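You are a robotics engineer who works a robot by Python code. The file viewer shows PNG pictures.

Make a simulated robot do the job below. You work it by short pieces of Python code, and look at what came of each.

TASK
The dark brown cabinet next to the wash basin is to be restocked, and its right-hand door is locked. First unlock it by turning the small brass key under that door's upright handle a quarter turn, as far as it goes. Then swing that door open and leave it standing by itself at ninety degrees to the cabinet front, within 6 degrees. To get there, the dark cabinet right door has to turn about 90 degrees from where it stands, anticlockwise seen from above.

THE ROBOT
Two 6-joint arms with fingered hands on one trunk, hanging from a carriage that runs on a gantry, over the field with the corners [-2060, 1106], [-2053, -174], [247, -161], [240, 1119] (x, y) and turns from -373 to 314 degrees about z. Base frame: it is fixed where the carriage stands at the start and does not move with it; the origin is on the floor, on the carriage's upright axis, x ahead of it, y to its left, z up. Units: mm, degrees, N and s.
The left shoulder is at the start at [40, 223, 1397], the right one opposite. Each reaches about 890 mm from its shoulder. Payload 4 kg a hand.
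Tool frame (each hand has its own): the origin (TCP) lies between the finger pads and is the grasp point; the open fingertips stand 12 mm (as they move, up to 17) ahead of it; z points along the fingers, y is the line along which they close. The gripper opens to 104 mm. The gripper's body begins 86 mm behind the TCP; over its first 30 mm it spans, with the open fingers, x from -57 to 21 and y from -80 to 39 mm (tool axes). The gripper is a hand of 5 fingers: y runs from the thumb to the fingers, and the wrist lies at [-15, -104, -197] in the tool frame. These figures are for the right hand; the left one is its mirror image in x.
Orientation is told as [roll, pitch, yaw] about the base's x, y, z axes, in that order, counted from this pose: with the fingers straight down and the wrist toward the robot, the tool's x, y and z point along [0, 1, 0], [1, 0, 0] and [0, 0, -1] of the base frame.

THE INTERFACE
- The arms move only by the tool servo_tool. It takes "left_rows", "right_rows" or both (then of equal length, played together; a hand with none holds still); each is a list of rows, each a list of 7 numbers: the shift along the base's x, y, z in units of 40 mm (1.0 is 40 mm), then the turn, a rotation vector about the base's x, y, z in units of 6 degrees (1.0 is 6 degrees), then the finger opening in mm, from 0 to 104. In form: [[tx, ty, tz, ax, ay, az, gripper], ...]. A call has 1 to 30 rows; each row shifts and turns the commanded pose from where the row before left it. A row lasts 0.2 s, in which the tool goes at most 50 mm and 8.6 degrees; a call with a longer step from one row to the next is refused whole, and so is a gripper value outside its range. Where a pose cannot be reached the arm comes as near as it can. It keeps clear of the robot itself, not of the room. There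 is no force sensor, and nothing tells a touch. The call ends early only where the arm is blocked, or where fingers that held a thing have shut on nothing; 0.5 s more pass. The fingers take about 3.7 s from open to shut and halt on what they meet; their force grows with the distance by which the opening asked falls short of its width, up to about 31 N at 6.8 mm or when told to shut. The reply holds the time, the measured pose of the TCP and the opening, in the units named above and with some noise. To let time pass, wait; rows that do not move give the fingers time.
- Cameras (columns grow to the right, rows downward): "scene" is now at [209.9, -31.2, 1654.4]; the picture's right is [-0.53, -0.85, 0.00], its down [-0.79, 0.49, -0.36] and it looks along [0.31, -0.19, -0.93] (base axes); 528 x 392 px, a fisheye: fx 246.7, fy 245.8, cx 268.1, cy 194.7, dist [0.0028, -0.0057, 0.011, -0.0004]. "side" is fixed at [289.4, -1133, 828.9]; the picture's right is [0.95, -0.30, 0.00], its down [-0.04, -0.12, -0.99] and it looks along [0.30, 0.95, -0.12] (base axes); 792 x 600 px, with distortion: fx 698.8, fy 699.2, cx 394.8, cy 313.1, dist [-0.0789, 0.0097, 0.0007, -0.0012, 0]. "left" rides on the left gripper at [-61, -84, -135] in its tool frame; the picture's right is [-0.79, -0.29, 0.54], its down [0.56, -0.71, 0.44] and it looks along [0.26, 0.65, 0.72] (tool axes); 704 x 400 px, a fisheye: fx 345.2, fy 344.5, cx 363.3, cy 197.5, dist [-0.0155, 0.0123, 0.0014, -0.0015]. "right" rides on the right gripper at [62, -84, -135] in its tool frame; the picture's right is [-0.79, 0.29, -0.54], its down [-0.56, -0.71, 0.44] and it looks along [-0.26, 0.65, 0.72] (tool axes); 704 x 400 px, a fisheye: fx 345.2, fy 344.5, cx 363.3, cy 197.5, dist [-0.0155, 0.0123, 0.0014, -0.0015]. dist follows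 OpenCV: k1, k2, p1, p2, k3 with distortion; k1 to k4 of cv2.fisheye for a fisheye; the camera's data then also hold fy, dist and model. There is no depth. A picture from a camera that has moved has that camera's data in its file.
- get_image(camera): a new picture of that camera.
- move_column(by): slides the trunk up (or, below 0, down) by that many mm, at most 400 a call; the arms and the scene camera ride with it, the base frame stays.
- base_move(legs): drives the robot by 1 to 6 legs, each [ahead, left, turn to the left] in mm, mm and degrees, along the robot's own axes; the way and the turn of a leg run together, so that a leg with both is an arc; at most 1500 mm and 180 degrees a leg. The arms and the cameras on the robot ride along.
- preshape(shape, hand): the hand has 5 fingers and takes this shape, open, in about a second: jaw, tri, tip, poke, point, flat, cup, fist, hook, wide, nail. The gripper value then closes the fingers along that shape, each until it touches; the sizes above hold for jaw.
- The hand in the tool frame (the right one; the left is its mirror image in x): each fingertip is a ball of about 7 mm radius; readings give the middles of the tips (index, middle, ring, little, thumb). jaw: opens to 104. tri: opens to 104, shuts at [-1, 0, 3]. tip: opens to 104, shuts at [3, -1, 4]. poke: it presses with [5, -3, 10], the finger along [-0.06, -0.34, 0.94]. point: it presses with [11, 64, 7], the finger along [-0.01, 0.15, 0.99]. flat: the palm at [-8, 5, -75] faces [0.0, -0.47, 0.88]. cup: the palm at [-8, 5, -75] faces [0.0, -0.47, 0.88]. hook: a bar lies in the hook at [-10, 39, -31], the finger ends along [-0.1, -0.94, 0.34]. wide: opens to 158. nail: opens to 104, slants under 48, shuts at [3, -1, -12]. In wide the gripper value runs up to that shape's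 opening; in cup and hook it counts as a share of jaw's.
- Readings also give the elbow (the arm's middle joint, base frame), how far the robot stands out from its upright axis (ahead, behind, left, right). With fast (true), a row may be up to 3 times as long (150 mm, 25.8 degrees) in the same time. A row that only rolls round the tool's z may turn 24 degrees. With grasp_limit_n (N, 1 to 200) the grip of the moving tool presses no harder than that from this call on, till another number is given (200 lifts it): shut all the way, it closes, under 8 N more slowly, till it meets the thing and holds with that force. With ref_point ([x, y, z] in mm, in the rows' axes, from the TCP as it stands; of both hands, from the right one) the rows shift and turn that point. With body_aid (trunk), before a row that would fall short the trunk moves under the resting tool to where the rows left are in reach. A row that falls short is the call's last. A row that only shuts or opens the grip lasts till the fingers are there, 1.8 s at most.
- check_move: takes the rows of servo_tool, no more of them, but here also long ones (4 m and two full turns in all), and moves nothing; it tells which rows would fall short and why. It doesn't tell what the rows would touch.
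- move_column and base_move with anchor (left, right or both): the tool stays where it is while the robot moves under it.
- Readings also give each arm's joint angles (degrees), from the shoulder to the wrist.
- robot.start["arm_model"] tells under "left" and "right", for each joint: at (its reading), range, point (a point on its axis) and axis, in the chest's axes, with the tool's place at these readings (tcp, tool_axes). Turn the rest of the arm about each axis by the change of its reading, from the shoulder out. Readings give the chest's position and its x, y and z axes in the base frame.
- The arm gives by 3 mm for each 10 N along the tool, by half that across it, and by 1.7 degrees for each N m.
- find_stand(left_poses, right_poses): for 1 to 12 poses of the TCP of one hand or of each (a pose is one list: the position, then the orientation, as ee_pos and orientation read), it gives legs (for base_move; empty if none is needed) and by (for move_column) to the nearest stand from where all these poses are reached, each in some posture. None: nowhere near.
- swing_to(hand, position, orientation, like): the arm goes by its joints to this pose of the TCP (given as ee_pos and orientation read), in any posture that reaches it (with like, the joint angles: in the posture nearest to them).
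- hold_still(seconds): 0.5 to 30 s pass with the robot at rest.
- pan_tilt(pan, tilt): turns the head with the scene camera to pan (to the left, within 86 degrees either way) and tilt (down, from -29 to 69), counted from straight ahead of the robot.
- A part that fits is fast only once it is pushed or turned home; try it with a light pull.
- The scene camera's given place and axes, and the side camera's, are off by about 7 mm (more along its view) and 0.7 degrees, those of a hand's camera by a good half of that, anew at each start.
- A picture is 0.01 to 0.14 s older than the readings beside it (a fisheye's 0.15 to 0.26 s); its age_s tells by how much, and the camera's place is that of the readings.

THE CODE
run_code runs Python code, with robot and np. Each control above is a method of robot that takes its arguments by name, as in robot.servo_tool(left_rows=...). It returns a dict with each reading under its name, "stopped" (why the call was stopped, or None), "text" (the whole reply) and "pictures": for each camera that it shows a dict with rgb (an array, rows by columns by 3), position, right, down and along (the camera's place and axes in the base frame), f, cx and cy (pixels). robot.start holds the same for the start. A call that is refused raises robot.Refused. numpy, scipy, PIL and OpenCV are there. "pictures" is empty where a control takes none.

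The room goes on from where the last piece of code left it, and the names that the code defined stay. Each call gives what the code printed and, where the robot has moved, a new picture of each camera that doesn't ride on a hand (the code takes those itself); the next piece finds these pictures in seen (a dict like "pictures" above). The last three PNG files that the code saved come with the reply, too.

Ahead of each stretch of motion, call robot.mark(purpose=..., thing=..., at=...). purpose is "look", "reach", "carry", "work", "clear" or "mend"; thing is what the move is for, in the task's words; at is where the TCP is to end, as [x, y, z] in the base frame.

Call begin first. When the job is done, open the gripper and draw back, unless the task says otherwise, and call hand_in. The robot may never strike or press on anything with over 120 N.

Request:
begin()

```text
The code runs in /workdir/runs/start0.
clock: 0.0
left_ee_pos: [618.4, -68.9, 837.0]
left_orientation: [0.0, -0.1, 0.0]
left_width: 103.5
left_shape: jaw
left_fingertips: [[-10.9, 57.9, 2.9], [10.6, 58.9, 4.0], [30.6, 59.1, -0.5], [54.6, 55.0, -18.4], [0.0, -59.1, 1.9]]
left_joint angles: [55.3, -20.9, 0.0, 2.8, 136.4, 29.5, -133.5]
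left_elbow: [322.7, 101.1, 1237.2]
right_ee_pos: [265.3, -362.5, 830.0]
right_orientation: [0.0, 0.1, 0.0]
right_width: 103.7
right_shape: jaw
right_fingertips: [[10.8, 57.5, 2.6], [-9.7, 59.0, 4.5], [-31.1, 59.7, 0.3], [-55.2, 55.0, -18.3], [-0.1, -59.1, 2.2]]
right_joint angles: [-39.3, 22.8, 0.0, 114.5, 8.7, -37.5, 15.3]
right_elbow: [-140.9, -355.7, 1131.5]
trunk travel left (down, up): [-570.0, 230.0]
robot x, y, heading: [-2.7, 0.4, 0.2]
stands out: [695.0, 209.0, 295.0, 425.0]
chest position: [-0.5, -0.7, 1397.9]
chest axes: [[1.0, 0.0, 0.0], [0.0, 1.0, 0.0], [0.0, 0.0, 1.0]]
head pan, tilt: [-32.0, 68.8]
at 0 s; pictures: scene, side
```

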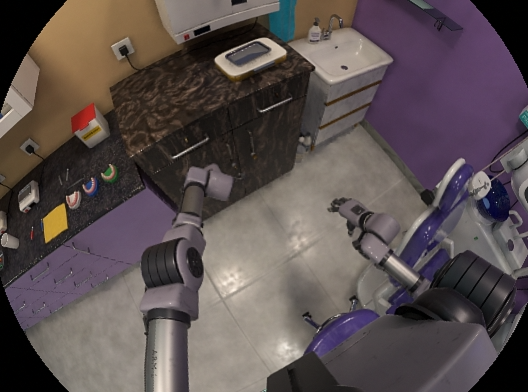

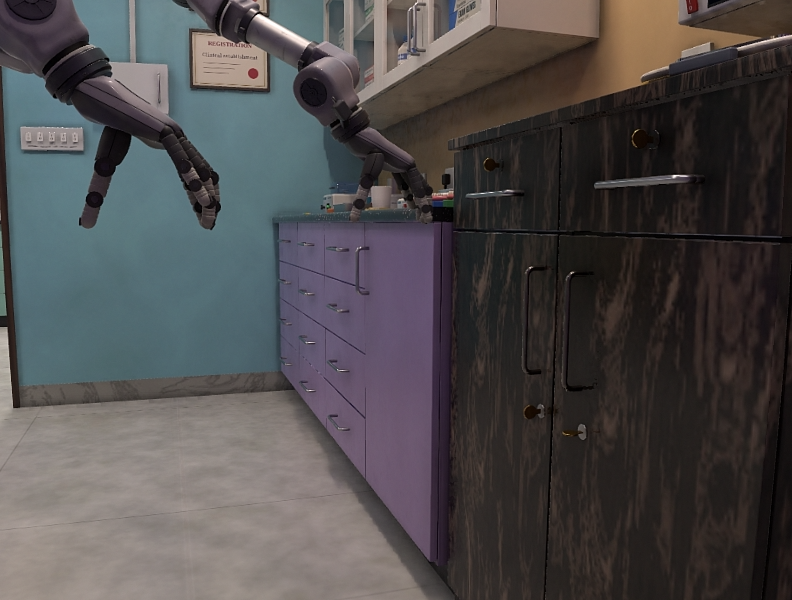

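```python
import json, cv2
from PIL import Image
s=robot.start
print(s.keys())
print(json.dumps(s['arm_model'],default=str))
for c,p in s['pictures'].items():
    print(c,{k:v for k,v in p.items() if k!='rgb'})
def crop(p,box,sc,name,gain=1.0):
    rgb=p['rgb'] if isinstance(p,dict) else p
    a=np.clip(255*(rgb.astype(float)/255)**(1/gain),0,255).astype(np.uint8)
    im=Image.fromarray(a).crop(box)
    im=im.resize((im.width*sc,im.height*sc),Image.BICUBIC); im.save(name)
crop(s['pictures']['side'],(480,240,640,470),5,'a.png',1.6)
crop(s['pictures']['scene'],(120,60,340,230),5,'b.png',1.6)
```

```text
dict_keys(['stopped', 'text', 'clock', 'left_ee_pos', 'left_orientation', 'left_width', 'left_shape', 'left_fingertips', 'left_joint angles', 'left_elbow', 'right_ee_pos', 'right_orientation', 'right_width', 'right_shape', 'right_fingertips', 'right_joint angles', 'right_elbow', 'trunk travel left (down, up)', 'robot x, y, heading', 'stands out', 'chest position', 'chest axes', 'head pan, tilt', 'pictures', 'arm_model'])
{"left": {"at": [55.3, -20.92, 0.0, 2.75, 136.43, 29.46, -133.52], "range": [[-66.0, 170.0], [-23.0, 147.0], [0.0, 0.0], [2.0, 144.0], [-164.0, 164.0], [-115.0, 115.0], [-172.0, 172.0]], "point": [[40.0, 152.4, 0.0], [40.0, 223.0, 0.0], [119.3, 186.1, -54.9], [321.5, 100.1, -158.1], [383.9, 64.3, -232.3], [514.5, -53.7, -362.9], [547.6, -53.7, -406.8]], "axis": [[0.0, -1.0, 0.0], [0.5693, 0.0, 0.8222], [0.0, 0.0, 0.0], [-0.2936, -0.9341, 0.2033], [-0.7944, 0.3567, 0.4916], [0.5792, 0.6886, 0.4363], [-0.6017, 0.0, 0.7987]], "slides": [false, false, false, false, false, false, false], "tcp": [619.0, -68.7, -560.1], "tool_axes": [[0.0001, 1.0, 0.0], [1.0, -0.0001, -0.0001], [-0.0001, 0.0, -1.0]]}, "right": {"at": [-39.33, 22.78, 0.0, 114.52, 8.67, -37.47, 15.3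], "range": [[-66.0, 170.0], [-23.0, 147.0], [0.0, 0.0], [2.0, 144.0], [-164.0, 164.0], [-115.0, 115.0], [-172.0, 172.0]], "point": [[40.0, -152.3, 0.0], [40.0, -223.0, 0.0], [-20.3, -263.0, -73.6], [-137.7, -356.2, -264.6], [-50.5, -351.0, -319.9], [161.4, -377.6, -369.0], [194.5, -377.6, -412.9]], "axis": [[0.0, -1.0, 0.0], [-0.7735, 0.0, 0.6338], [0.0, 0.0, 0.0], [0.2454, -0.922, 0.2995], [0.9463, 0.1607, -0.2806], [0.2108, -0.9646, 0.1586], [0.6019, 0.0002, -0.7986]], "slides": [false, false, false, false, false, false, false], "tcp": [265.9, -362.6, -566.2], "tool_axes": [[-0.0002, 1.0, 0.0002], [1.0, 0.0002, 0.0001], [0.0001, 0.0002, -1.0]]}}
scene {'position': array([ 209.9,  -31.2, 1654.4]), 'right': array([-0.5301, -0.8479,  0.    ]), 'down': array([-0.7903,  0.4941, -0.3624]), 'along': array([ 0.3073, -0.1921, -0.932 ]), 'f': 246.7, 'cx': 268.1, 'cy': 194.7, 'fy': 245.8, 'dist': array([ 0.0028, -0.0057,  0.011 , -0.0004]), 'model': 'fisheye', 'age_s': 0.244}
right {'position': array([ 182.9, -301.5,  966.2]), 'right': array([ 0.2889, -0.7892,  0.5419]), 'down': array([-0.7065, -0.5577, -0.4357]), 'along': array([ 0.6461, -0.2569, -0.7187]), 'f': 345.2, 'cx': 363.3, 'cy': 197.5, 'fy': 344.5, 'dist': array([-0.0155,  0.0123,  0.0014, -0.0015]), 'model': 'fisheye', 'age_s': 0.197}
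left {'position': array([ 533.6, -130.8,  973.3]), 'right': array([-0.2882, -0.7895, -0.5419]), 'down': array([-0.7061,  0.5574, -0.4367]), 'along': array([ 0.6468,  0.2569, -0.7182]), 'f': 345.2, 'cx': 363.3, 'cy': 197.5, 'fy': 344.5, 'dist': array([-0.0155,  0.0123,  0.0014, -0.0015]), 'model': 'fisheye', 'age_s': 0.19}
side {'position': array([  289.4, -1133. ,   828.9]), 'right': array([ 0.9542, -0.2993,  0.    ]), 'down': array([-0.037 , -0.118 , -0.9923]), 'along': array([ 0.297 ,  0.9468, -0.1237]), 'f': 698.8, 'cx': 394.8, 'cy': 313.1, 'fy': 699.2, 'dist': array([-0.0789,  0.0097,  0.0007, -0.0012,  0.    ]), 'model': 'radial', 'age_s': 0.085}
at 0 s; pictures: a.png, b.png
```

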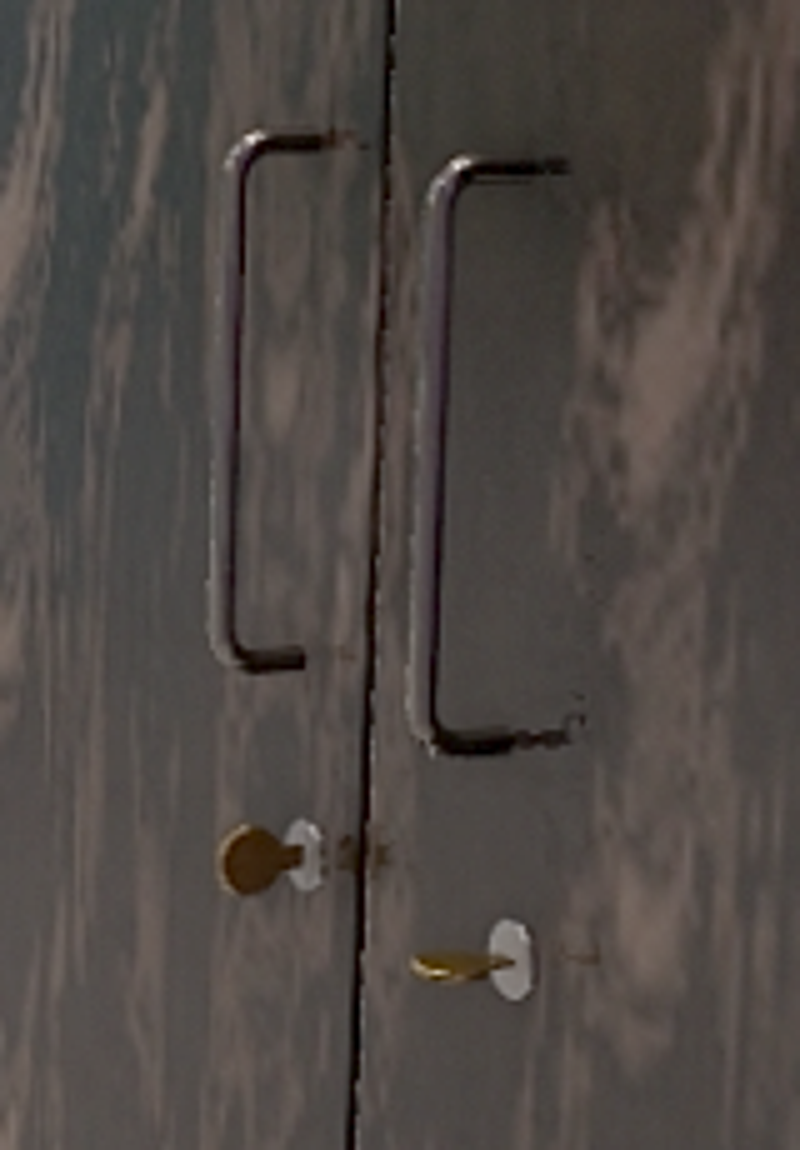

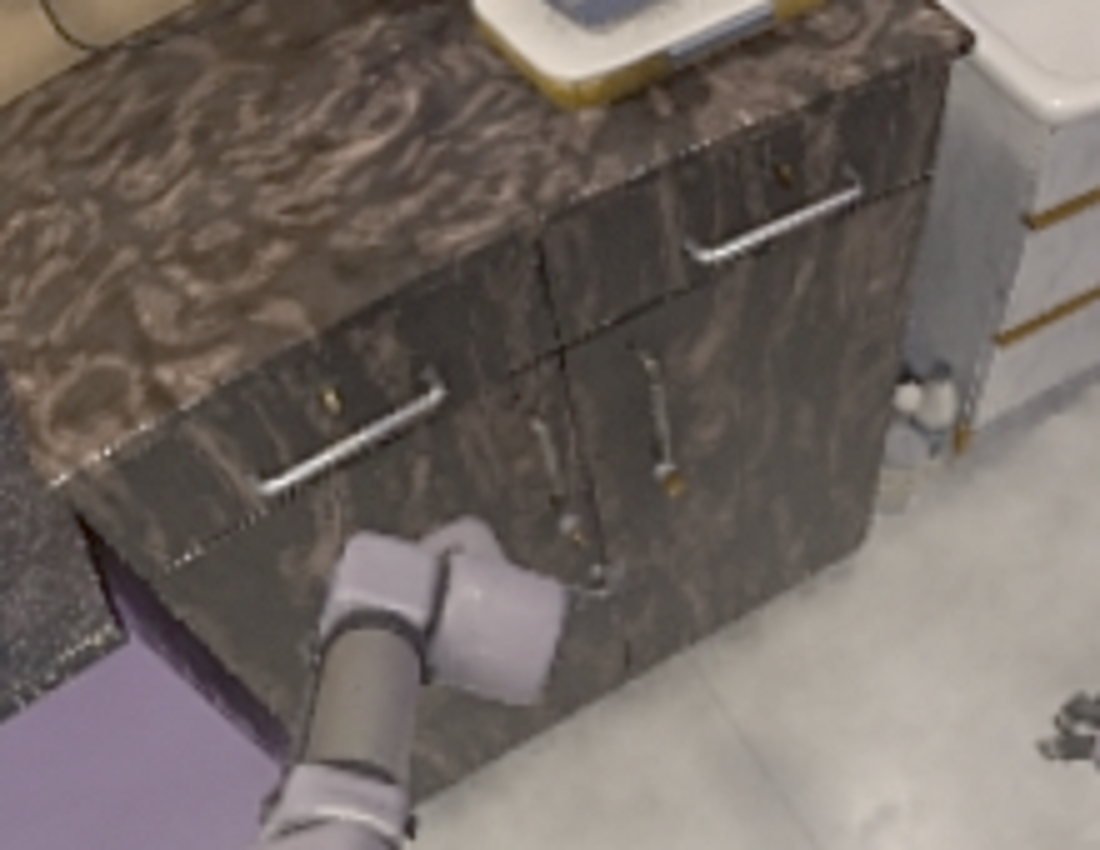

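```python
from scipy.spatial.transform import Rotation as Rot
from scipy.optimize import least_squares
np.set_printoptions(precision=1,suppress=True,linewidth=160)
def KD(p):
    K=np.array([[p['f'],0,p['cx']],[0,p.get('fy',p['f']),p['cy']],[0,0,1.]]); return K,np.array(p['dist'],float)
def Rc(p): return np.array([p['right'],p['down'],p['along']]).T
def ray(p,uv):
    K,D=KD(p); a=np.array(uv,float).reshape(1,1,2)
    n=(cv2.fisheye.undistortPoints(a,K,D) if p['model']=='fisheye' else cv2.undistortPoints(a,K,D)).ravel()
    d=Rc(p)@np.array([n[0],n[1],1]); return np.array(p['position'],float),d/np.linalg.norm(d)
def proj(p,X):
    K,D=KD(p); X=np.atleast_2d(np.array(X,float)); c=(X-p['position'])@Rc(p)
    if p['model']=='fisheye':
        r=np.hypot(c[:,0],c[:,1]); th=np.arctan2(r,c[:,2]); td=th*(1+D[0]*th**2+D[1]*th**4+D[2]*th**6+D[3]*th**8)
        return np.c_[K[0,0]*td*c[:,0]/r+K[0,2],K[1,1]*td*c[:,1]/r+K[1,2]]
    return cv2.projectPoints(c.reshape(-1,1,3),np.zeros(3),np.zeros(3),K,D)[0].reshape(-1,2)
def tri(*obs):
    A=np.zeros((3,3));b=np.zeros(3);rs=[]
    for p,uv in obs:
        o,d=ray(p,uv);M=np.eye(3)-np.outer(d,d);A+=M;b+=M@o;rs.append((o,M))
    X=np.linalg.solve(A,b); return X,[round(float(np.linalg.norm(M@(X-o))),1) for o,M in rs]
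def plane(p,uv,ax,v):
    o,d=ray(p,uv); return o+d*(v-o[ax])/d[ax]
P0=s['pictures']
sd=lambda x,y:(480+(x+.5)/5-.5,240+(y+.5)/5-.5)
sc=lambda x,y:(120+(x+.5)/5-.5,60+(y+.5)/5-.5)
for n,a,b in [('rkey',sd(447,966),sc(674,486)),('lkey',sd(250,860),sc(576,538)),('rrose',sd(510,960),sc(667,473)),('lrose',sd(305,853),sc(569,524)),('rh top',sd(450,175),sc(650,360)),('lh top',sd(245,148),sc(540,425)),('cross',(558.5,233.5),sc(561,349)),('dr handle L',(597,186),sc(704,257)),('dr handle R',(692,179),sc(857,189)),('top gap',(561.5,127),sc(541,235))]:
    print(n,*tri((P0['side'],a),(P0['scene'],b)))
Image.fromarray(P0['left']['rgb']).save('l.png');Image.fromarray(P0['right']['rgb']).save('r.png')
crop(P0['scene'],(0,0,528,392),3,'b.png',1.3)
```

```text
rkey [ 796.7 -313.6  543.8] [3.3, 3.3]
lkey [ 797.7 -197.3  544.2] [3.3, 3.3]
rrose [ 814.9 -315.7  544. ] [3.9, 3.9]
lrose [ 815.7 -199.   545.2] [3.5, 3.5]
rh top [ 799.7 -303.7  764.7] [1.1, 1.1]
lh top [ 795.2 -190.7  763.8] [1.6, 1.6]
cross [ 820.  -232.3  817.4] [2.3, 2.3]
dr handle L [ 797.2 -361.4  878.2] [3.0, 3.0]
dr handle R [ 804.7 -521.2  874.2] [8.1, 8.1]
top gap [ 817.7 -235.3  967.7] [4.6, 4.6]
at 0 s; pictures: l.png, r.png, b.png
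```

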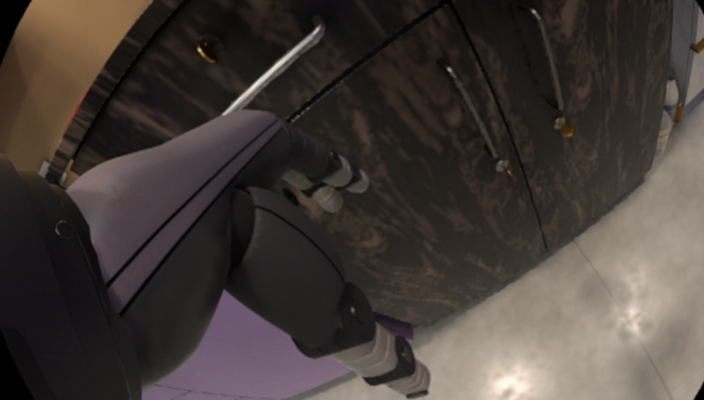

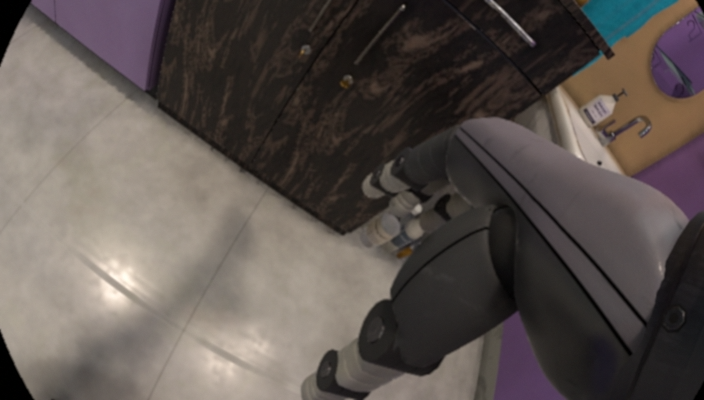

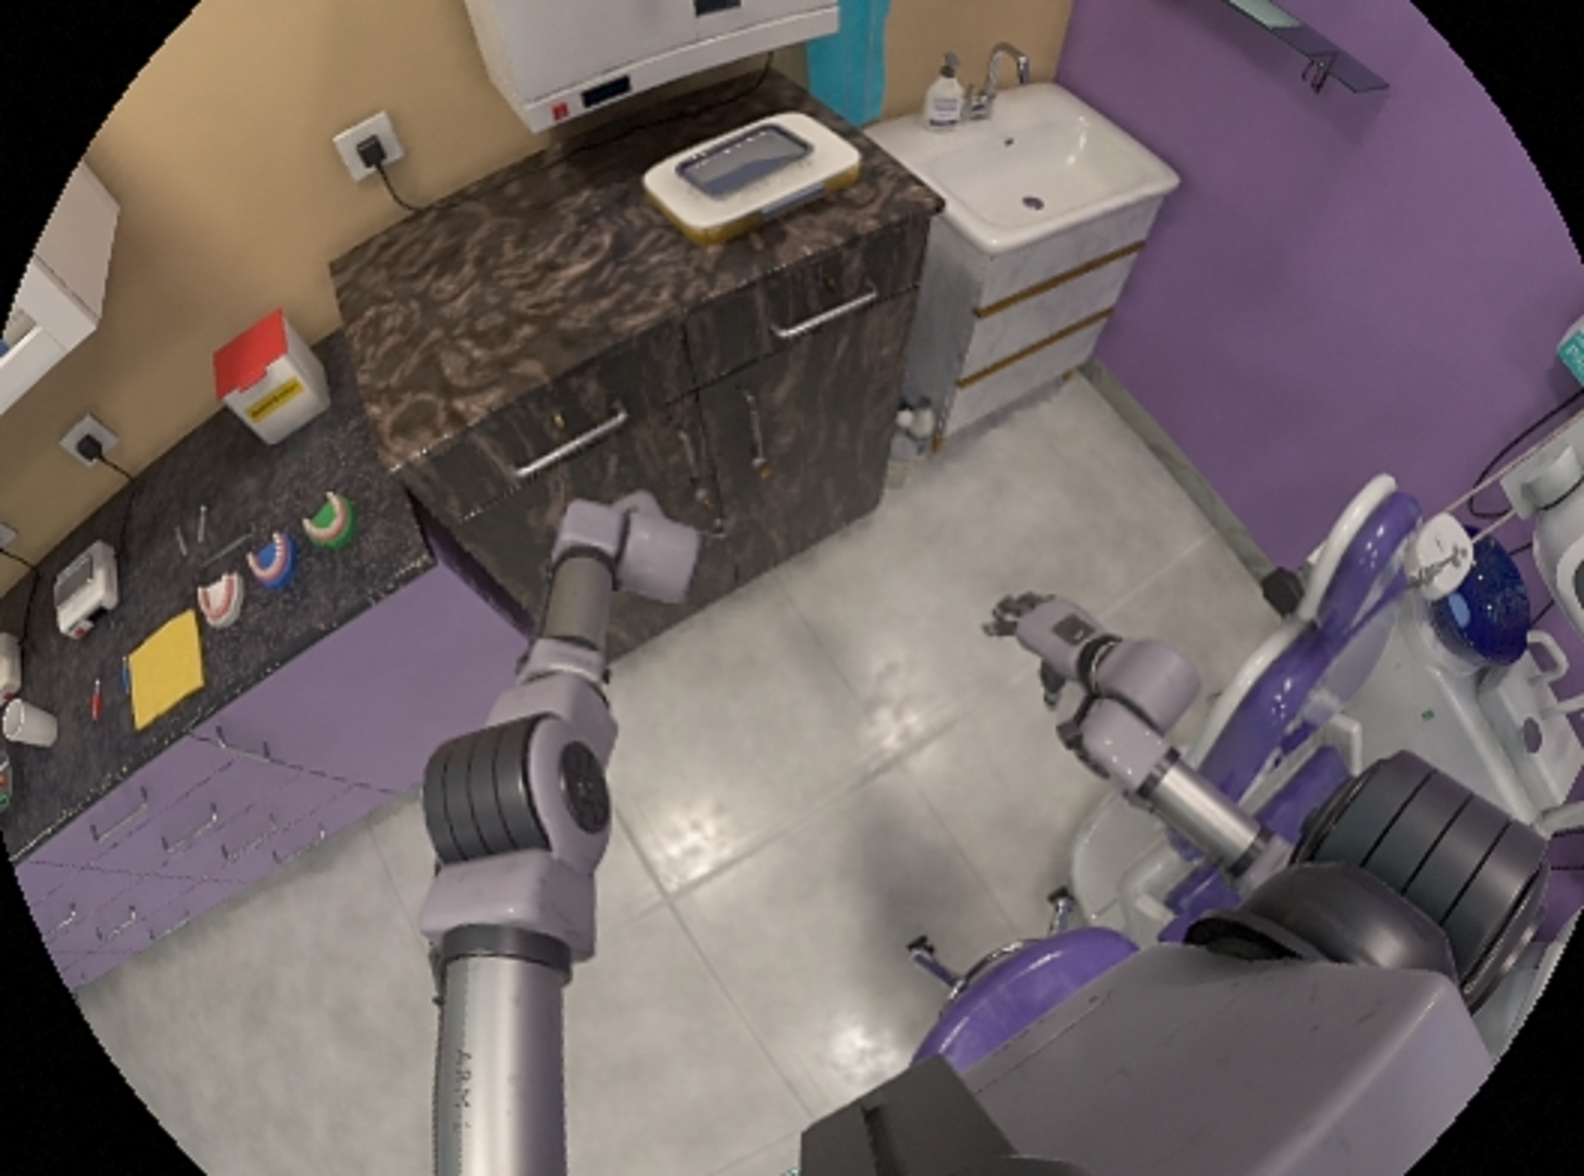

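```python
def avg(cam,n=6):
    ps=[robot.get_image(camera=cam)['pictures'][cam] for _ in range(n)]
    p=dict(ps[-1]); p['rgb']=np.mean([q['rgb'].astype(float) for q in ps],0)
    for k in ('position','right','down','along'): p[k]=np.mean([q[k] for q in ps],0)
    return p
A0={c:avg(c) for c in ('scene','side','left','right')}
print({c:A0[c]['position'] for c in A0})
crop(A0['left'],(420,0,704,260),5,'l.png',1.7)
crop(A0['right'],(140,0,620,260),3,'r.png',1.7)
crop(A0['side'],(432,180,792,600),3,'a.png',1.7)
```

```text
{'scene': array([ 209.9,  -31.2, 1654.4]), 'side': array([  289.4, -1133. ,   828.9]), 'left': array([ 533.6, -130.8,  973.3]), 'right': array([ 182.9, -301.5,  966.2])}
at 0 s; pictures: l.png, r.png, a.png
```

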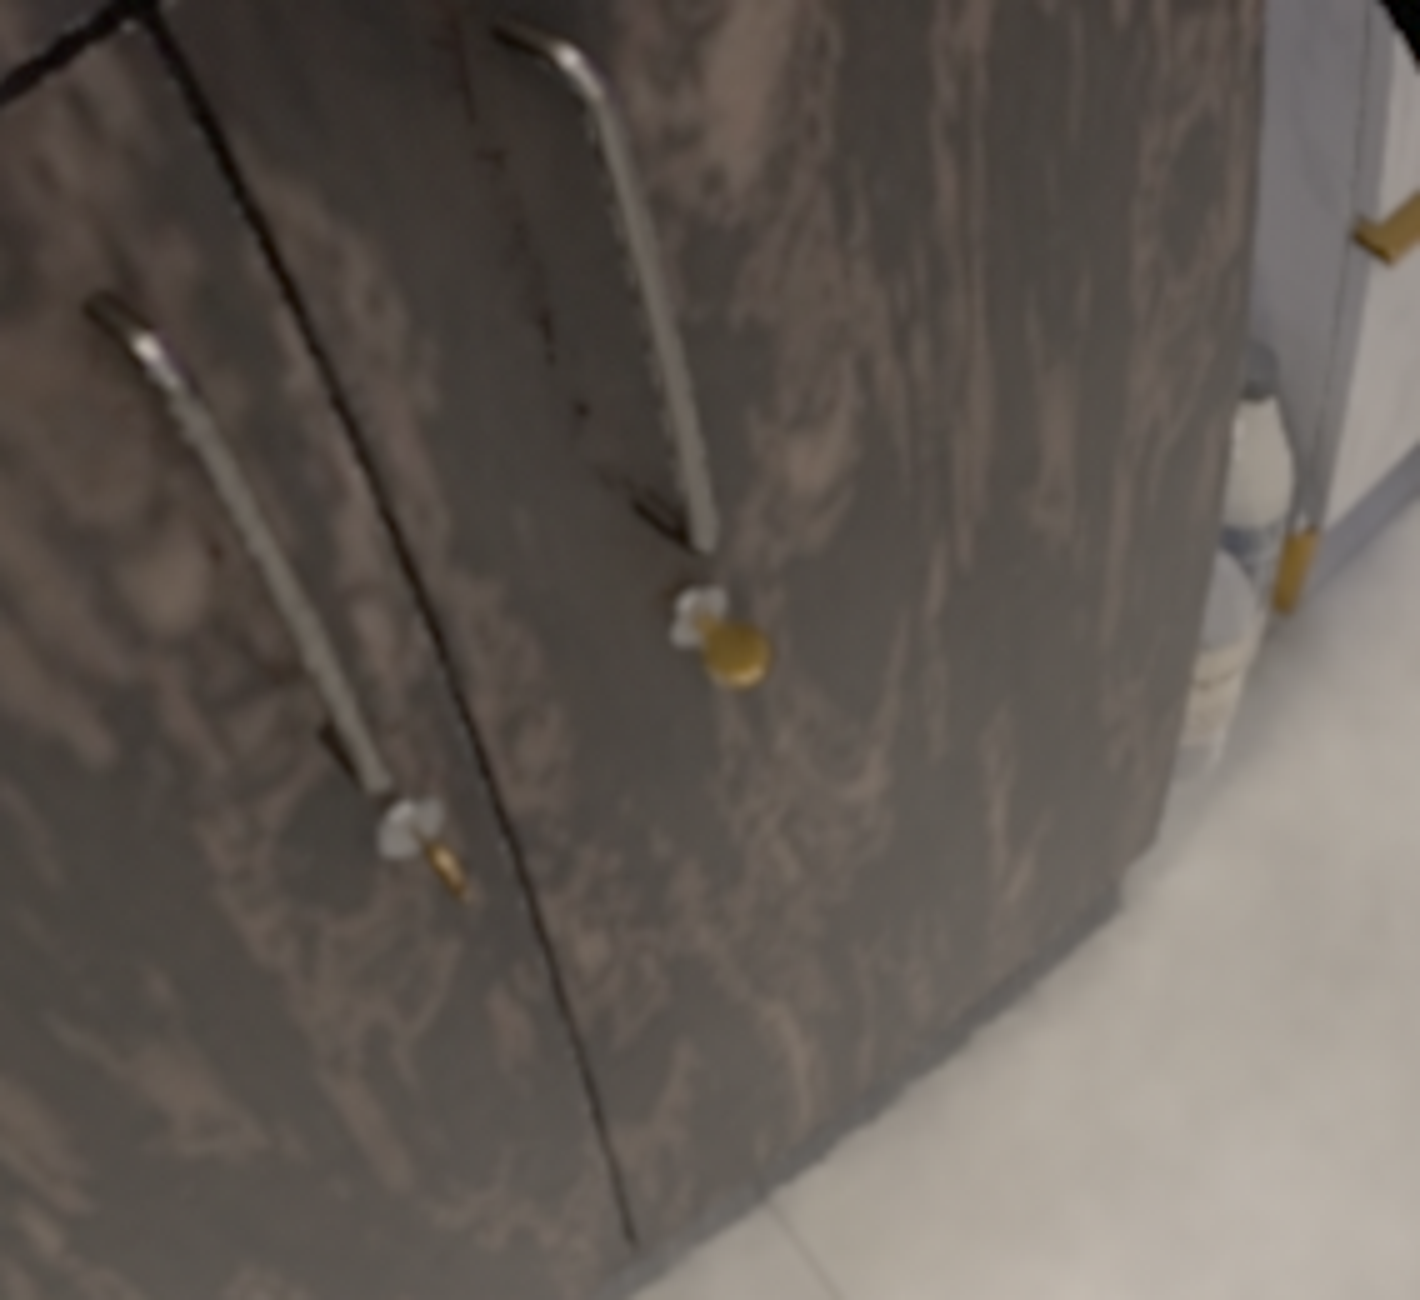

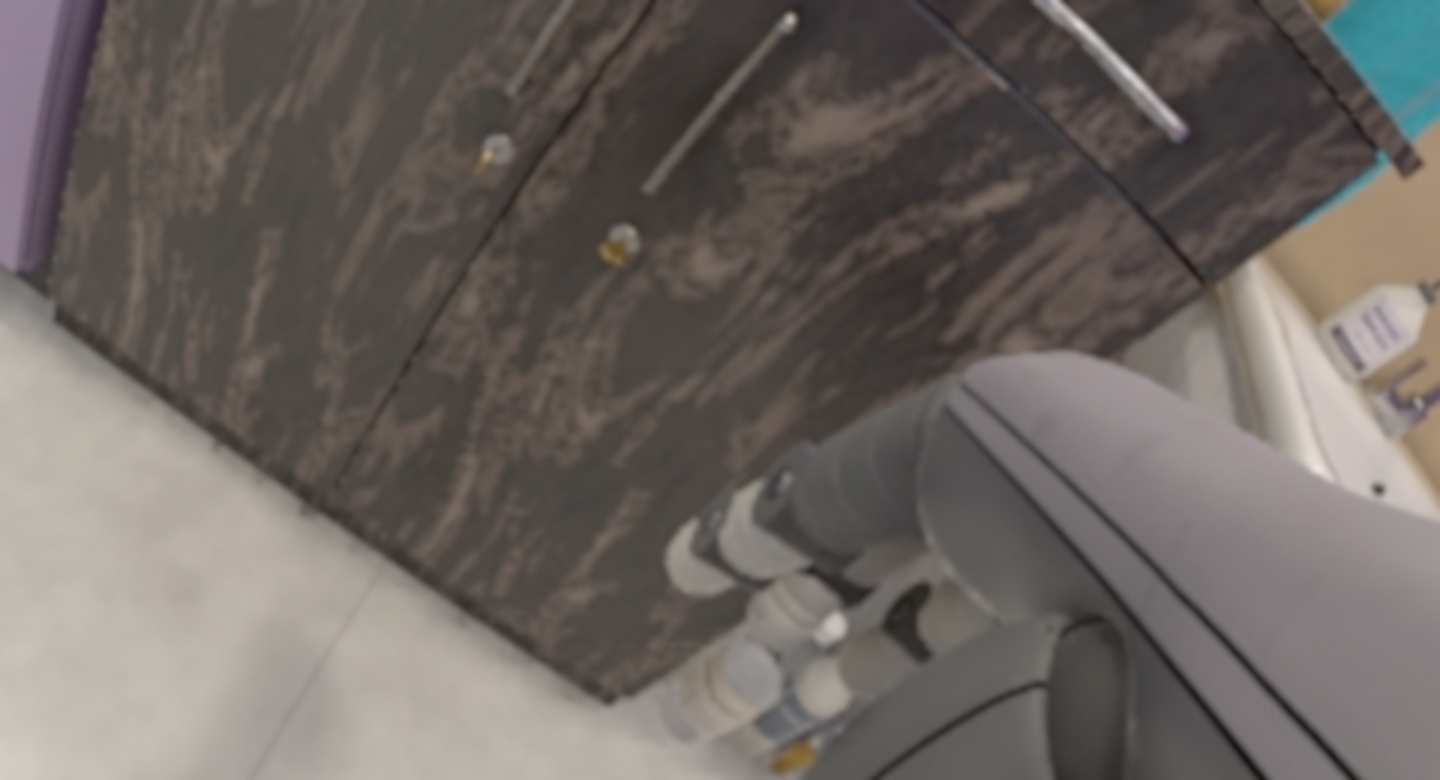

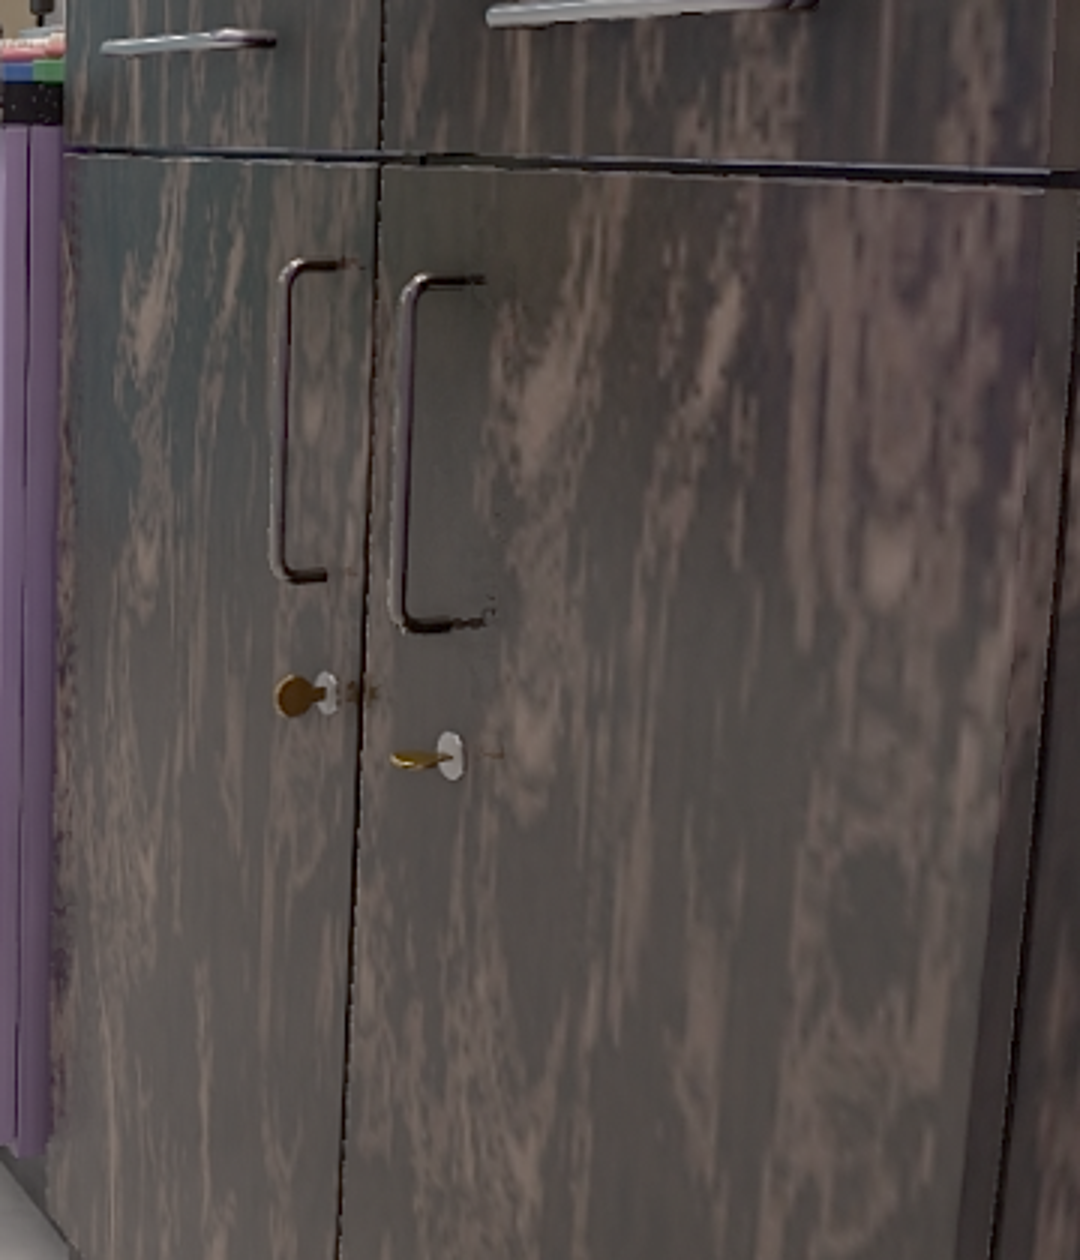

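```python
def cv(x0,y0,k): return lambda x,y:(x0+(x+.5)/k-.5,y0+(y+.5)/k-.5)
L=cv(420,0,5);R_=cv(140,0,3);S3=cv(432,180,3)
obs={
'rkey':[('side',S3(414,760)),('scene',sc(674,486)),('left',L(737,653)),('right',R_(615,253))],
'lkey':[('side',S3(295,696)),('scene',sc(576,538)),('left',L(449,871)),('right',R_(486,160))],
'rrose':[('side',S3(450,756)),('scene',sc(667,473)),('left',L(700,618)),('right',R_(624,241))],
'lrose':[('side',S3(327,692)),('scene',sc(569,524)),('left',L(411,829)),('right',R_(497,151))],
'cross':[('side',S3(381,160)),('scene',sc(561,349)),('left',L(143,8))],
'rh_topbase':[('side',S3(467,280)),('left',L(502,35))],
'rh_botbase':[('side',S3(450,625)),('left',L(642,500))],
'lh_topbase':[('side',S3(342,265)),('left',L(97,303))],
'lh_botbase':[('side',S3(326,575)),('left',L(330,735))],
'rh_topbend':[('side',S3(414,286)),('left',L(577,70)),('right',R_(789,22)),('scene',sc(650,360))],
'rh_botbend':[('side',S3(404,621)),('left',L(704,543)),('right',R_(650,188))],
'door_tr':[('side',S3(1046,182)),('right',R_(1208,286)),('scene',sc(931,177))],
'gapbot':[('left',L(634,1245)),('right',R_(329,498)),('scene',sc(629,672))],
'door_br':[('left',L(1157,840)),('right',R_(620,697)),('scene',sc(868,537))],
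'drR':[('side',(692,179)),('scene',sc(857,189)),('right',R_(1179,133))],
}
cams=['side','scene','left','right']
def adj(p,d):
    q=dict(p); Rm=Rot.from_rotvec(np.radians(d[3:6])).as_matrix()
    q['position']=p['position']+d[:3]
    for k in('right','down','along'): q[k]=Rm@p[k]
    return q
names=list(obs)
X0=np.array([tri(*[(A0[c],uv) for c,uv in obs[n]])[0] for n in names])
sig={'side':(5,.5),'scene':(5,.5),'left':(3,.3),'right':(3,.3)}
def res(v):
    r=[];cs={}
    for i,c in enumerate(cams):
        d=v[6*i:6*i+6];cs[c]=adj(A0[c],d);r+=list(d[:3]/sig[c][0])+list(d[3:]/sig[c][1])
    X=v[24:].reshape(-1,3)
    for n,x in zip(names,X):
        for c,uv in obs[n]: r+=list((proj(cs[c],x)[0]-uv)/0.6)
    return np.array(r)
o=least_squares(res,np.r_[np.zeros(24),X0.ravel()],loss='soft_l1')
print(o.cost);print(o.x[:24].reshape(4,6).round(2))
D0={c:o.x[6*i:6*i+6] for i,c in enumerate(cams)}
C0={c:adj(A0[c],D0[c]) for c in cams}
PT=dict(zip(names,o.x[24:].reshape(-1,3)))
for n,x0 in zip(names,X0): print(n,PT[n],x0)
```

```text
18.527230278021374
[[ 1.   1.1 -0.7 -0.6  0.2 -0.1]
 [-0.1 -0.6  2.2 -0.  -0.1  0.3]
 [ 0.3 -2.5  1.5  0.3 -0.  -0.2]
 [-0.7  2.1 -2.3 -0.3  0.1  0.2]]
rkey [ 804.1 -314.   534.1] [ 798.6 -313.2  542.3]
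lkey [ 803.4 -198.8  533.8] [ 797.7 -198.4  543.3]
rrose [ 822.8 -314.2  534.1] [ 816.7 -313.9  542.6]
lrose [ 822.7 -198.1  533.9] [ 816.2 -198.7  543.5]
cross [ 826.4 -228.9  808.6] [ 821.2 -228.7  814.9]
rh_topbase [ 828.  -304.   754.5] [ 825.7 -299.9  761. ]
rh_botbase [ 826.3 -304.1  594.2] [ 823.4 -300.4  602. ]
lh_topbase [ 828.6 -189.8  754.7] [ 824.4 -187.4  762. ]
lh_botbase [ 824.8 -188.5  593.6] [ 820.2 -186.5  603. ]
rh_topbend [ 802.  -303.9  754.4] [ 800.4 -303.9  760.1]
rh_botbend [ 800.  -305.4  598.1] [ 796.7 -304.3  605.5]
door_tr [ 831.5 -625.9  810.8] [ 824.9 -626.2  814.8]
gapbot [ 833.7 -229.4   44.6] [ 825.4 -228.9   62.4]
door_br [ 823.9 -619.8   65.1] [ 821.2 -619.8   69.6]
drR [ 813.1 -521.5  871.8] [ 804.5 -521.5  874.6]
at 0 s; pictures: none, as the robot has not moved
```

```python
for n,uv,zs in [('stool foot',(920,945),[30]),('stool foot2',(1060,895),[30]),('stool seat edge',(1000,955),[450,550,650]),('stool seat edge2',(915,1060),[450,550,650]),('chair base',(1075,860),[0,50]),('chair tip',(1385,480),[400,600,800,1000]),('chair side',(1215,725),[400,600,800]),('chair side2',(1310,610),[400,600,800]),('basin corner',(990,250),[800,850]),('basin foot',(935,448),[0]),('wall',(1085,375),[0]),('wall',(1260,590),[0]),('bottle',(895,485),[0])]:
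    print(n,[plane(C0['scene'],(uv[0]/3,uv[1]/3),2,z) for z in zs])
AM=s['arm_model']
def fk(h,q):
    m=AM[h];Rm=np.eye(3);t=np.zeros(3);pts=[]
    for i in range(7):
        p=np.array(m['point'][i]);a=np.array(m['axis'][i])
        pts.append(Rm@p+t)
        if np.linalg.norm(a)<.5: continue
        Ri=Rot.from_rotvec(a/np.linalg.norm(a)*np.radians(q[i]-m['at'][i])).as_matrix()
        t=t+Rm@(p-Ri@p);Rm=Rm@Ri
    return Rm@np.array(m['tcp'])+t,Rm@np.array(m['tool_axes']).T,np.array(pts)
idx=[0,1,3,4,5,6]
def Rz(a): return Rot.from_euler('z',a,degrees=True).as_matrix()
def Rx(a): return Rot.from_euler('x',a,degrees=True).as_matrix()
def Ry(a): return Rot.from_euler('y',a,degrees=True).as_matrix()
def ik(h,p,Rm,st,q0):
    B=Rz(st[3]);pc=B.T@(np.array(p)-st[:3]);Rl=B.T@Rm
    rg=np.array(AM[h]['range'])[idx]
    def f(v):
        q=np.zeros(7);q[idx]=v;a,b,_=fk(h,q)
        return np.r_[a-pc,200*Rot.from_matrix(b@Rl.T).as_rotvec()]
    o=least_squares(f,np.clip(np.array(q0,float)[idx],rg[:,0]+.01,rg[:,1]-.01),bounds=(rg[:,0],rg[:,1]),max_nfev=40)
    q=np.zeros(7);q[idx]=o.x
    return q,np.linalg.norm(o.fun),fk(h,q)[2]@B.T+st[:3]
T0=np.array([[0,1,0],[1,0,0],[0,0,-1.]]).T
def ori2R(o): return Rot.from_euler('xyz',o,degrees=True).as_matrix()@T0
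def R2ori(Rm): return Rot.from_matrix(Rm@T0.T).as_euler('xyz',degrees=True)
Rk=Ry(-90)@T0
print(Rk)
key=np.array([803,-314,536.])
qr0=np.array(s['right_joint angles'])
for st in ([0,0,900,0],[100,-100,1000,0],[150,-150,900,0],[200,-100,1000,0]):
    st=np.array(st,float);print('stand',st)
    qk,e,pts=ik('right',key,Rk,st,[0,0,0,60,0,60,0]);print(' key',qk,round(e,1),pts[3],pts[5])
    for sg in(1,-1):
        q=qk
        for a in(30,60,90): q,e,pts=ik('right',key,Rx(sg*a)@Rk,st,q)
        print('  roll',sg*90,q,round(e,1),pts[3],pts[5])
```

```text
stool foot [array([ -87.8, -138.4,   30. ])]
stool foot2 [array([-179.1, -457.1,   30. ])]
stool seat edge [array([-102., -209.,  450.]), array([ -76.1, -194.3,  550. ]), array([ -50.3, -179.6,  650. ])]
stool seat edge2 [array([-173.9,   -0.8,  450. ]), array([-142.1,   -3.4,  550. ]), array([-110.3,   -5.9,  650. ])]
chair base [array([-140.6, -540.2,    0. ]), array([-130. , -524.8,   50. ])]
chair tip [array([  101.1, -1676.8,   400. ]), array([  118.4, -1415. ,   600. ]), array([  135.7, -1153.2,   800. ]), array([ 153. , -891.4, 1000. ])]
chair side [array([ -28.9, -802.3,  400. ]), array([   9.1, -679.6,  600. ]), array([  47.1, -557. ,  800. ])]
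chair side2 [array([    9.6, -1176.1,   400. ]), array([  41.5, -994. ,  600. ]), array([  73.3, -811.9,  800. ])]
basin corner [array([ 848.4, -796.2,  800. ]), array([ 811.2, -751.6,  850. ])]
basin foot [array([ 909.2, -870.6,    0. ])]
wall [array([  890.8, -1426. ,     0. ])]
wall [array([   87.5, -1427.4,     0. ])]
bottle [array([ 871.3, -713.4,    0. ])]
[[ 0.  0.  1.]
 [ 1.  0.  0.]
 [ 0.  1. -0.]]
stand [  0.   0. 900.   0.]
 key [47.   2.4  0.  11.1  1.9 57.7  0.4] 59.3 [ 311.9 -237.4  687.5] [ 554.7 -312.8  498.4]
  roll 90 [51.1 -2.7  0.  21.9 70.5 40.9 24. ] 10.8 [ 326.7 -207.   707.9] [ 596.7 -213.   532.2]
  roll -90 [ 53.2  12.5   0.    2.  -57.1  54.3 -40.4] 28.3 [ 327.  -297.6  722.8] [ 581.5 -397.7  573.5]
stand [ 100. -100. 1000.    0.]
 key [35.4 -5.2  0.  10.8  1.4 70.2 -6.3] 52.0 [ 363.  -291.9  738. ] [ 566.3 -326.3  497.5]
  roll 90 [ 39.1 -12.4   0.   20.5  57.8  54.6  35.3] 8.2 [ 375.5 -249.   758.4] [ 600.  -213.2  530.8]
  roll -90 [ 36.6   4.9   0.   11.  -49.4  57.5 -52.8] 0.0 [ 368.8 -352.3  742.8] [ 605.8 -418.5  550.9]
stand [ 150. -150.  900.    0.]
 key [ 20.  -10.5   0.   45.2  -3.5  61.6  -8.4] 0.0 [ 334.1 -310.5  592.3] [ 605.8 -328.9  431.5]
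  roll 90 [ 13.6 -21.5   0.   78.6  72.4  41.3  -4.4] 0.0 [ 294.6 -246.8  595.9] [ 605.8 -209.5  521.1]
  roll -90 [ 13.    3.8   0.   67.3 -74.4  39.5 -15.3] 0.0 [ 296.6 -395.5  572.2] [ 605.8 -418.5  550.9]
stand [ 200. -100. 1000.    0.]
 key [27.9 -5.   0.  10.4 -0.5 86.2 -5.1] 11.6 [ 427.1 -293.   711.1] [ 597.3 -328.5  446.6]
  roll 90 [  9.7 -15.2   0.   66.6  61.3  44.6  18.5] 0.0 [ 325.6 -233.   677.7] [ 605.8 -209.5  521.1]
  roll -90 [  8.7   6.8   0.   54.3 -55.5  48.  -37.2] 0.0 [ 321.7 -363.8  666.8] [ 605.8 -418.5  550.9]
at 0 s; pictures: none, as the robot has not moved
```

```python
hinge=np.array([830,-625,0.]);hb=np.array([797,-304,690.])
Rh=Rx(90)@Rk
def evalstand(st,yaw0=-15,verbose=True):
    st=np.array(st,float);out=[]
    qk,e,pts=ik('right',key,Rk,st,[0,0,0,60,0,60,0]);out.append(('key',qk,e,pts))
    q,e,pts=ik('right',key-[120,0,0],Rk,st,qk);out.append(('pre',q,e,pts))
    for sg in(-1,1):
        q=qk
        for a in(30,60,97): q,e,pts=ik('right',key,Rx(sg*a)@Rk,st,q)
        out.append(('roll%d'%(sg*97),q,e,pts))
    for a in range(0,91,15):
        p=hinge+Rz(a)@(hb-hinge);Rm=Rz(a+yaw0)@Rh
        q,e,pts=ik('right',p,Rm,st,q);out.append(('door%d'%a,q,e,pts))
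    q,e,pts=ik('right',p-70*Rm[:,2],Rm,st,q);out.append(('back',q,e,pts))
    print('stand',st)
    for n,q,e,pts in out: print('  %-8s'%n,q,round(e,1),'elbow',pts[3],'wrist',pts[5])
for st in ([180,-100,900,0],[220,-130,950,0],[200,-150,900,10]): evalstand(st)
```

```text
stand [ 180. -100.  900.    0.]
  key      [12.9 -6.   0.  56.  -2.9 58.  -3.9] 0.0 elbow [ 326.1 -287.1  573.2] wrist [ 605.8 -328.9  431.5]
  pre      [-8.3 -7.6  0.  79.9 -6.6 55.2 -1.6] 0.0 elbow [ 200.9 -277.4  558.1] wrist [ 485.8 -328.9  431.5]
  roll-97  [  7.9  11.4   0.   74.6 -76.5  39.7 -11.9] 0.0 elbow [ 296.1 -391.   570. ] wrist [ 605.8 -415.9  563.6]
  roll97   [  6.3 -15.2   0.   92.7  93.2  38.3 -14.5] 0.0 elbow [ 286.6 -232.5  573.4] wrist [ 605.8 -208.5  533.9]
  door0    [ 12.2 -23.    0.  108.1  95.4  47.6 -41.4] 27.7 elbow [ 316.7 -188.5  596.9] wrist [ 629.7 -186.2  674.7]
  door15   [ -6.9 -21.3   0.  129.7 117.2  36.2 -57.6] 0.0 elbow [ 211.6 -197.9  578.1] wrist [ 517.8 -219.   675.1]
  door30   [-19.7  16.6   0.  143.9 142.9  47.9 -45.6] 0.0 elbow [ 137.5 -421.3  579.3] wrist [ 423.4 -313.6  675.1]
  door45   [-42.2  67.3   0.  144.  123.1  55.8  14.4] 21.8 elbow [ 153.4 -640.5  781.4] wrist [ 368.3 -441.5  648.8]
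  door60   [-66.   88.5   0.  132.9  95.5  76.7  49.8] 55.2 elbow [ 223.8 -667.   868.6] wrist [ 339.4 -524.4  603.4]
  door75   [-64.5  83.5   0.   97.4  56.8  76.8  97. ] 68.1 elbow [ 197.8 -664.9  855.8] wrist [ 360.8 -710.8  582.5]
  door90   [-54.7  82.4   0.   69.2  33.3  85.  127.1] 25.4 elbow [ 200.1 -664.1  848.8] wrist [ 377.5 -839.8  648.9]
  back     [-57.5  82.8   0.   57.7  35.6  91.1 131.5] 1.7 elbow [ 199.9 -664.4  851.4] wrist [ 340.2 -890.6  673.5]
stand [ 220. -130.  950.    0.]
  key      [11.  -8.6  0.  47.4 -4.  68.3 -6.3] 0.0 elbow [ 354.8 -301.4  621.9] wrist [ 605.8 -328.9  431.5]
  pre      [-10.3 -10.5   0.   70.7  -8.4  66.4  -3.8] 0.0 elbow [ 229.4 -290.3  611.7] wrist [ 485.8 -328.9  431.5]
  roll-97  [  1.5   6.3   0.   74.2 -72.5  39.3 -23. ] 0.0 elbow [ 299.3 -390.9  608.9] wrist [ 605.8 -415.9  563.6]
  roll97   [  1.5 -20.9   0.   87.4  74.8  37.8   1.7] 0.0 elbow [ 298.7 -230.4  629.4] wrist [ 605.8 -208.5  533.9]
  door0    [  2.1 -23.    0.  111.9  98.4  39.6 -39.3] 54.9 elbow [ 301.8 -218.5  634.6] wrist [ 621.4 -221.8  677.5]
  door15   [-17.3 -23.    0.  129.9 115.1  26.5 -51.4] 19.4 elbow [ 194.8 -218.5  638.6] wrist [ 513.2 -245.5  677.4]
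  door30   [-31.3   0.6   0.  141.7 130.7  30.  -44.3] 0.0 elbow [ 107.1 -356.4  640.3] wrist [ 423.4 -313.6  675.1]
  door45   [-47.3  42.4   0.  144.  111.9  39.6   5.5] 12.4 elbow [  93.9 -585.   755.3] wrist [ 361.4 -434.2  658.1]
  door60   [-66.   70.1   0.  133.6  83.8  59.1  47.6] 31.1 elbow [ 165.  -676.5  874.6] wrist [ 333.2 -541.3  634.9]
  door75   [-66.   73.4   0.  103.4  50.4  69.5  91.1] 48.9 elbow [ 182.4 -682.7  882.3] wrist [ 345.6 -698.9  606.2]
  door90   [-66.   81.5   0.   77.7  38.2  84.7 113.9] 19.3 elbow [ 225.8 -693.3  901.6] wrist [ 369.  -832.1  651. ]
  back     [-63.   78.7   0.   64.5  34.6  89.7 122.6] 0.0 elbow [ 213.7 -690.5  892.4] wrist [ 338.9 -889.1  675. ]
stand [ 200. -150.  900.   10.]
  key      [  2.   -4.6   0.   71.8   6.5  54.2 -13.6] 0.0 elbow [ 314.9 -328.1  558.3] wrist [ 605.8 -328.9  431.5]
  pre      [-17.1  -8.9   0.   88.9   0.9  55.9 -11.7] 0.0 elbow [ 199.2 -322.5  566.1] wrist [ 485.8 -328.9  431.5]
  roll-97  [ -4.7  15.7   0.   87.8 -70.1  27.4 -12.4] 0.0 elbow [ 297.2 -453.9  567.4] wrist [ 605.8 -415.9  563.6]
  roll97   [ -0.3 -14.3   0.  100.9  91.6  46.2 -13. ] 0.0 elbow [ 291.6 -273.8  566.5] wrist [ 605.8 -208.5  533.9]
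  door0    [  7.7 -23.    0.  114.6  88.5  54.4 -38.3] 26.3 elbow [ 326.3 -217.6  590.2] wrist [ 636.  -182.   672.9]
  door15   [-14.1 -23.    0.  137.3 109.6  38.6 -52.4] 8.5 elbow [ 207.8 -238.5  585.4] wrist [ 517.  -230.4  675.4]
  door30   [-30.1  -1.7   0.  144.  113.7  35.9 -32.4] 32.6 elbow [ 132.2 -378.2  587.3] wrist [ 442.2 -303.9  632.9]
  door45   [-54.5  46.8   0.  144.   95.8  53.9  20.3] 50.6 elbow [ 150.  -640.   738.7] wrist [ 374.7 -451.2  604.9]
  door60   [-66.   58.    0.  139.3  83.4  66.   39.5] 73.1 elbow [ 176.7 -676.8  798.1] wrist [ 348.9 -500.6  590.1]
  door75   [-66.   65.2   0.  101.   49.6  80.5  90.9] 100.0 elbow [ 214.5 -691.   813.6] wrist [ 374.2 -696.1  535. ]
  door90   [-66.   74.6   0.   69.3  38.2  98.  117.4] 68.7 elbow [ 265.4 -701.7  835.1] wrist [ 403.7 -860.5  593.8]
  back     [-66.   73.4   0.   54.6  38.2 104.3 125.6] 43.9 elbow [ 259.2 -700.9  832.4] wrist [ 367.7 -924.7  630.7]
at 0 s; pictures: none, as the robot has not moved
```

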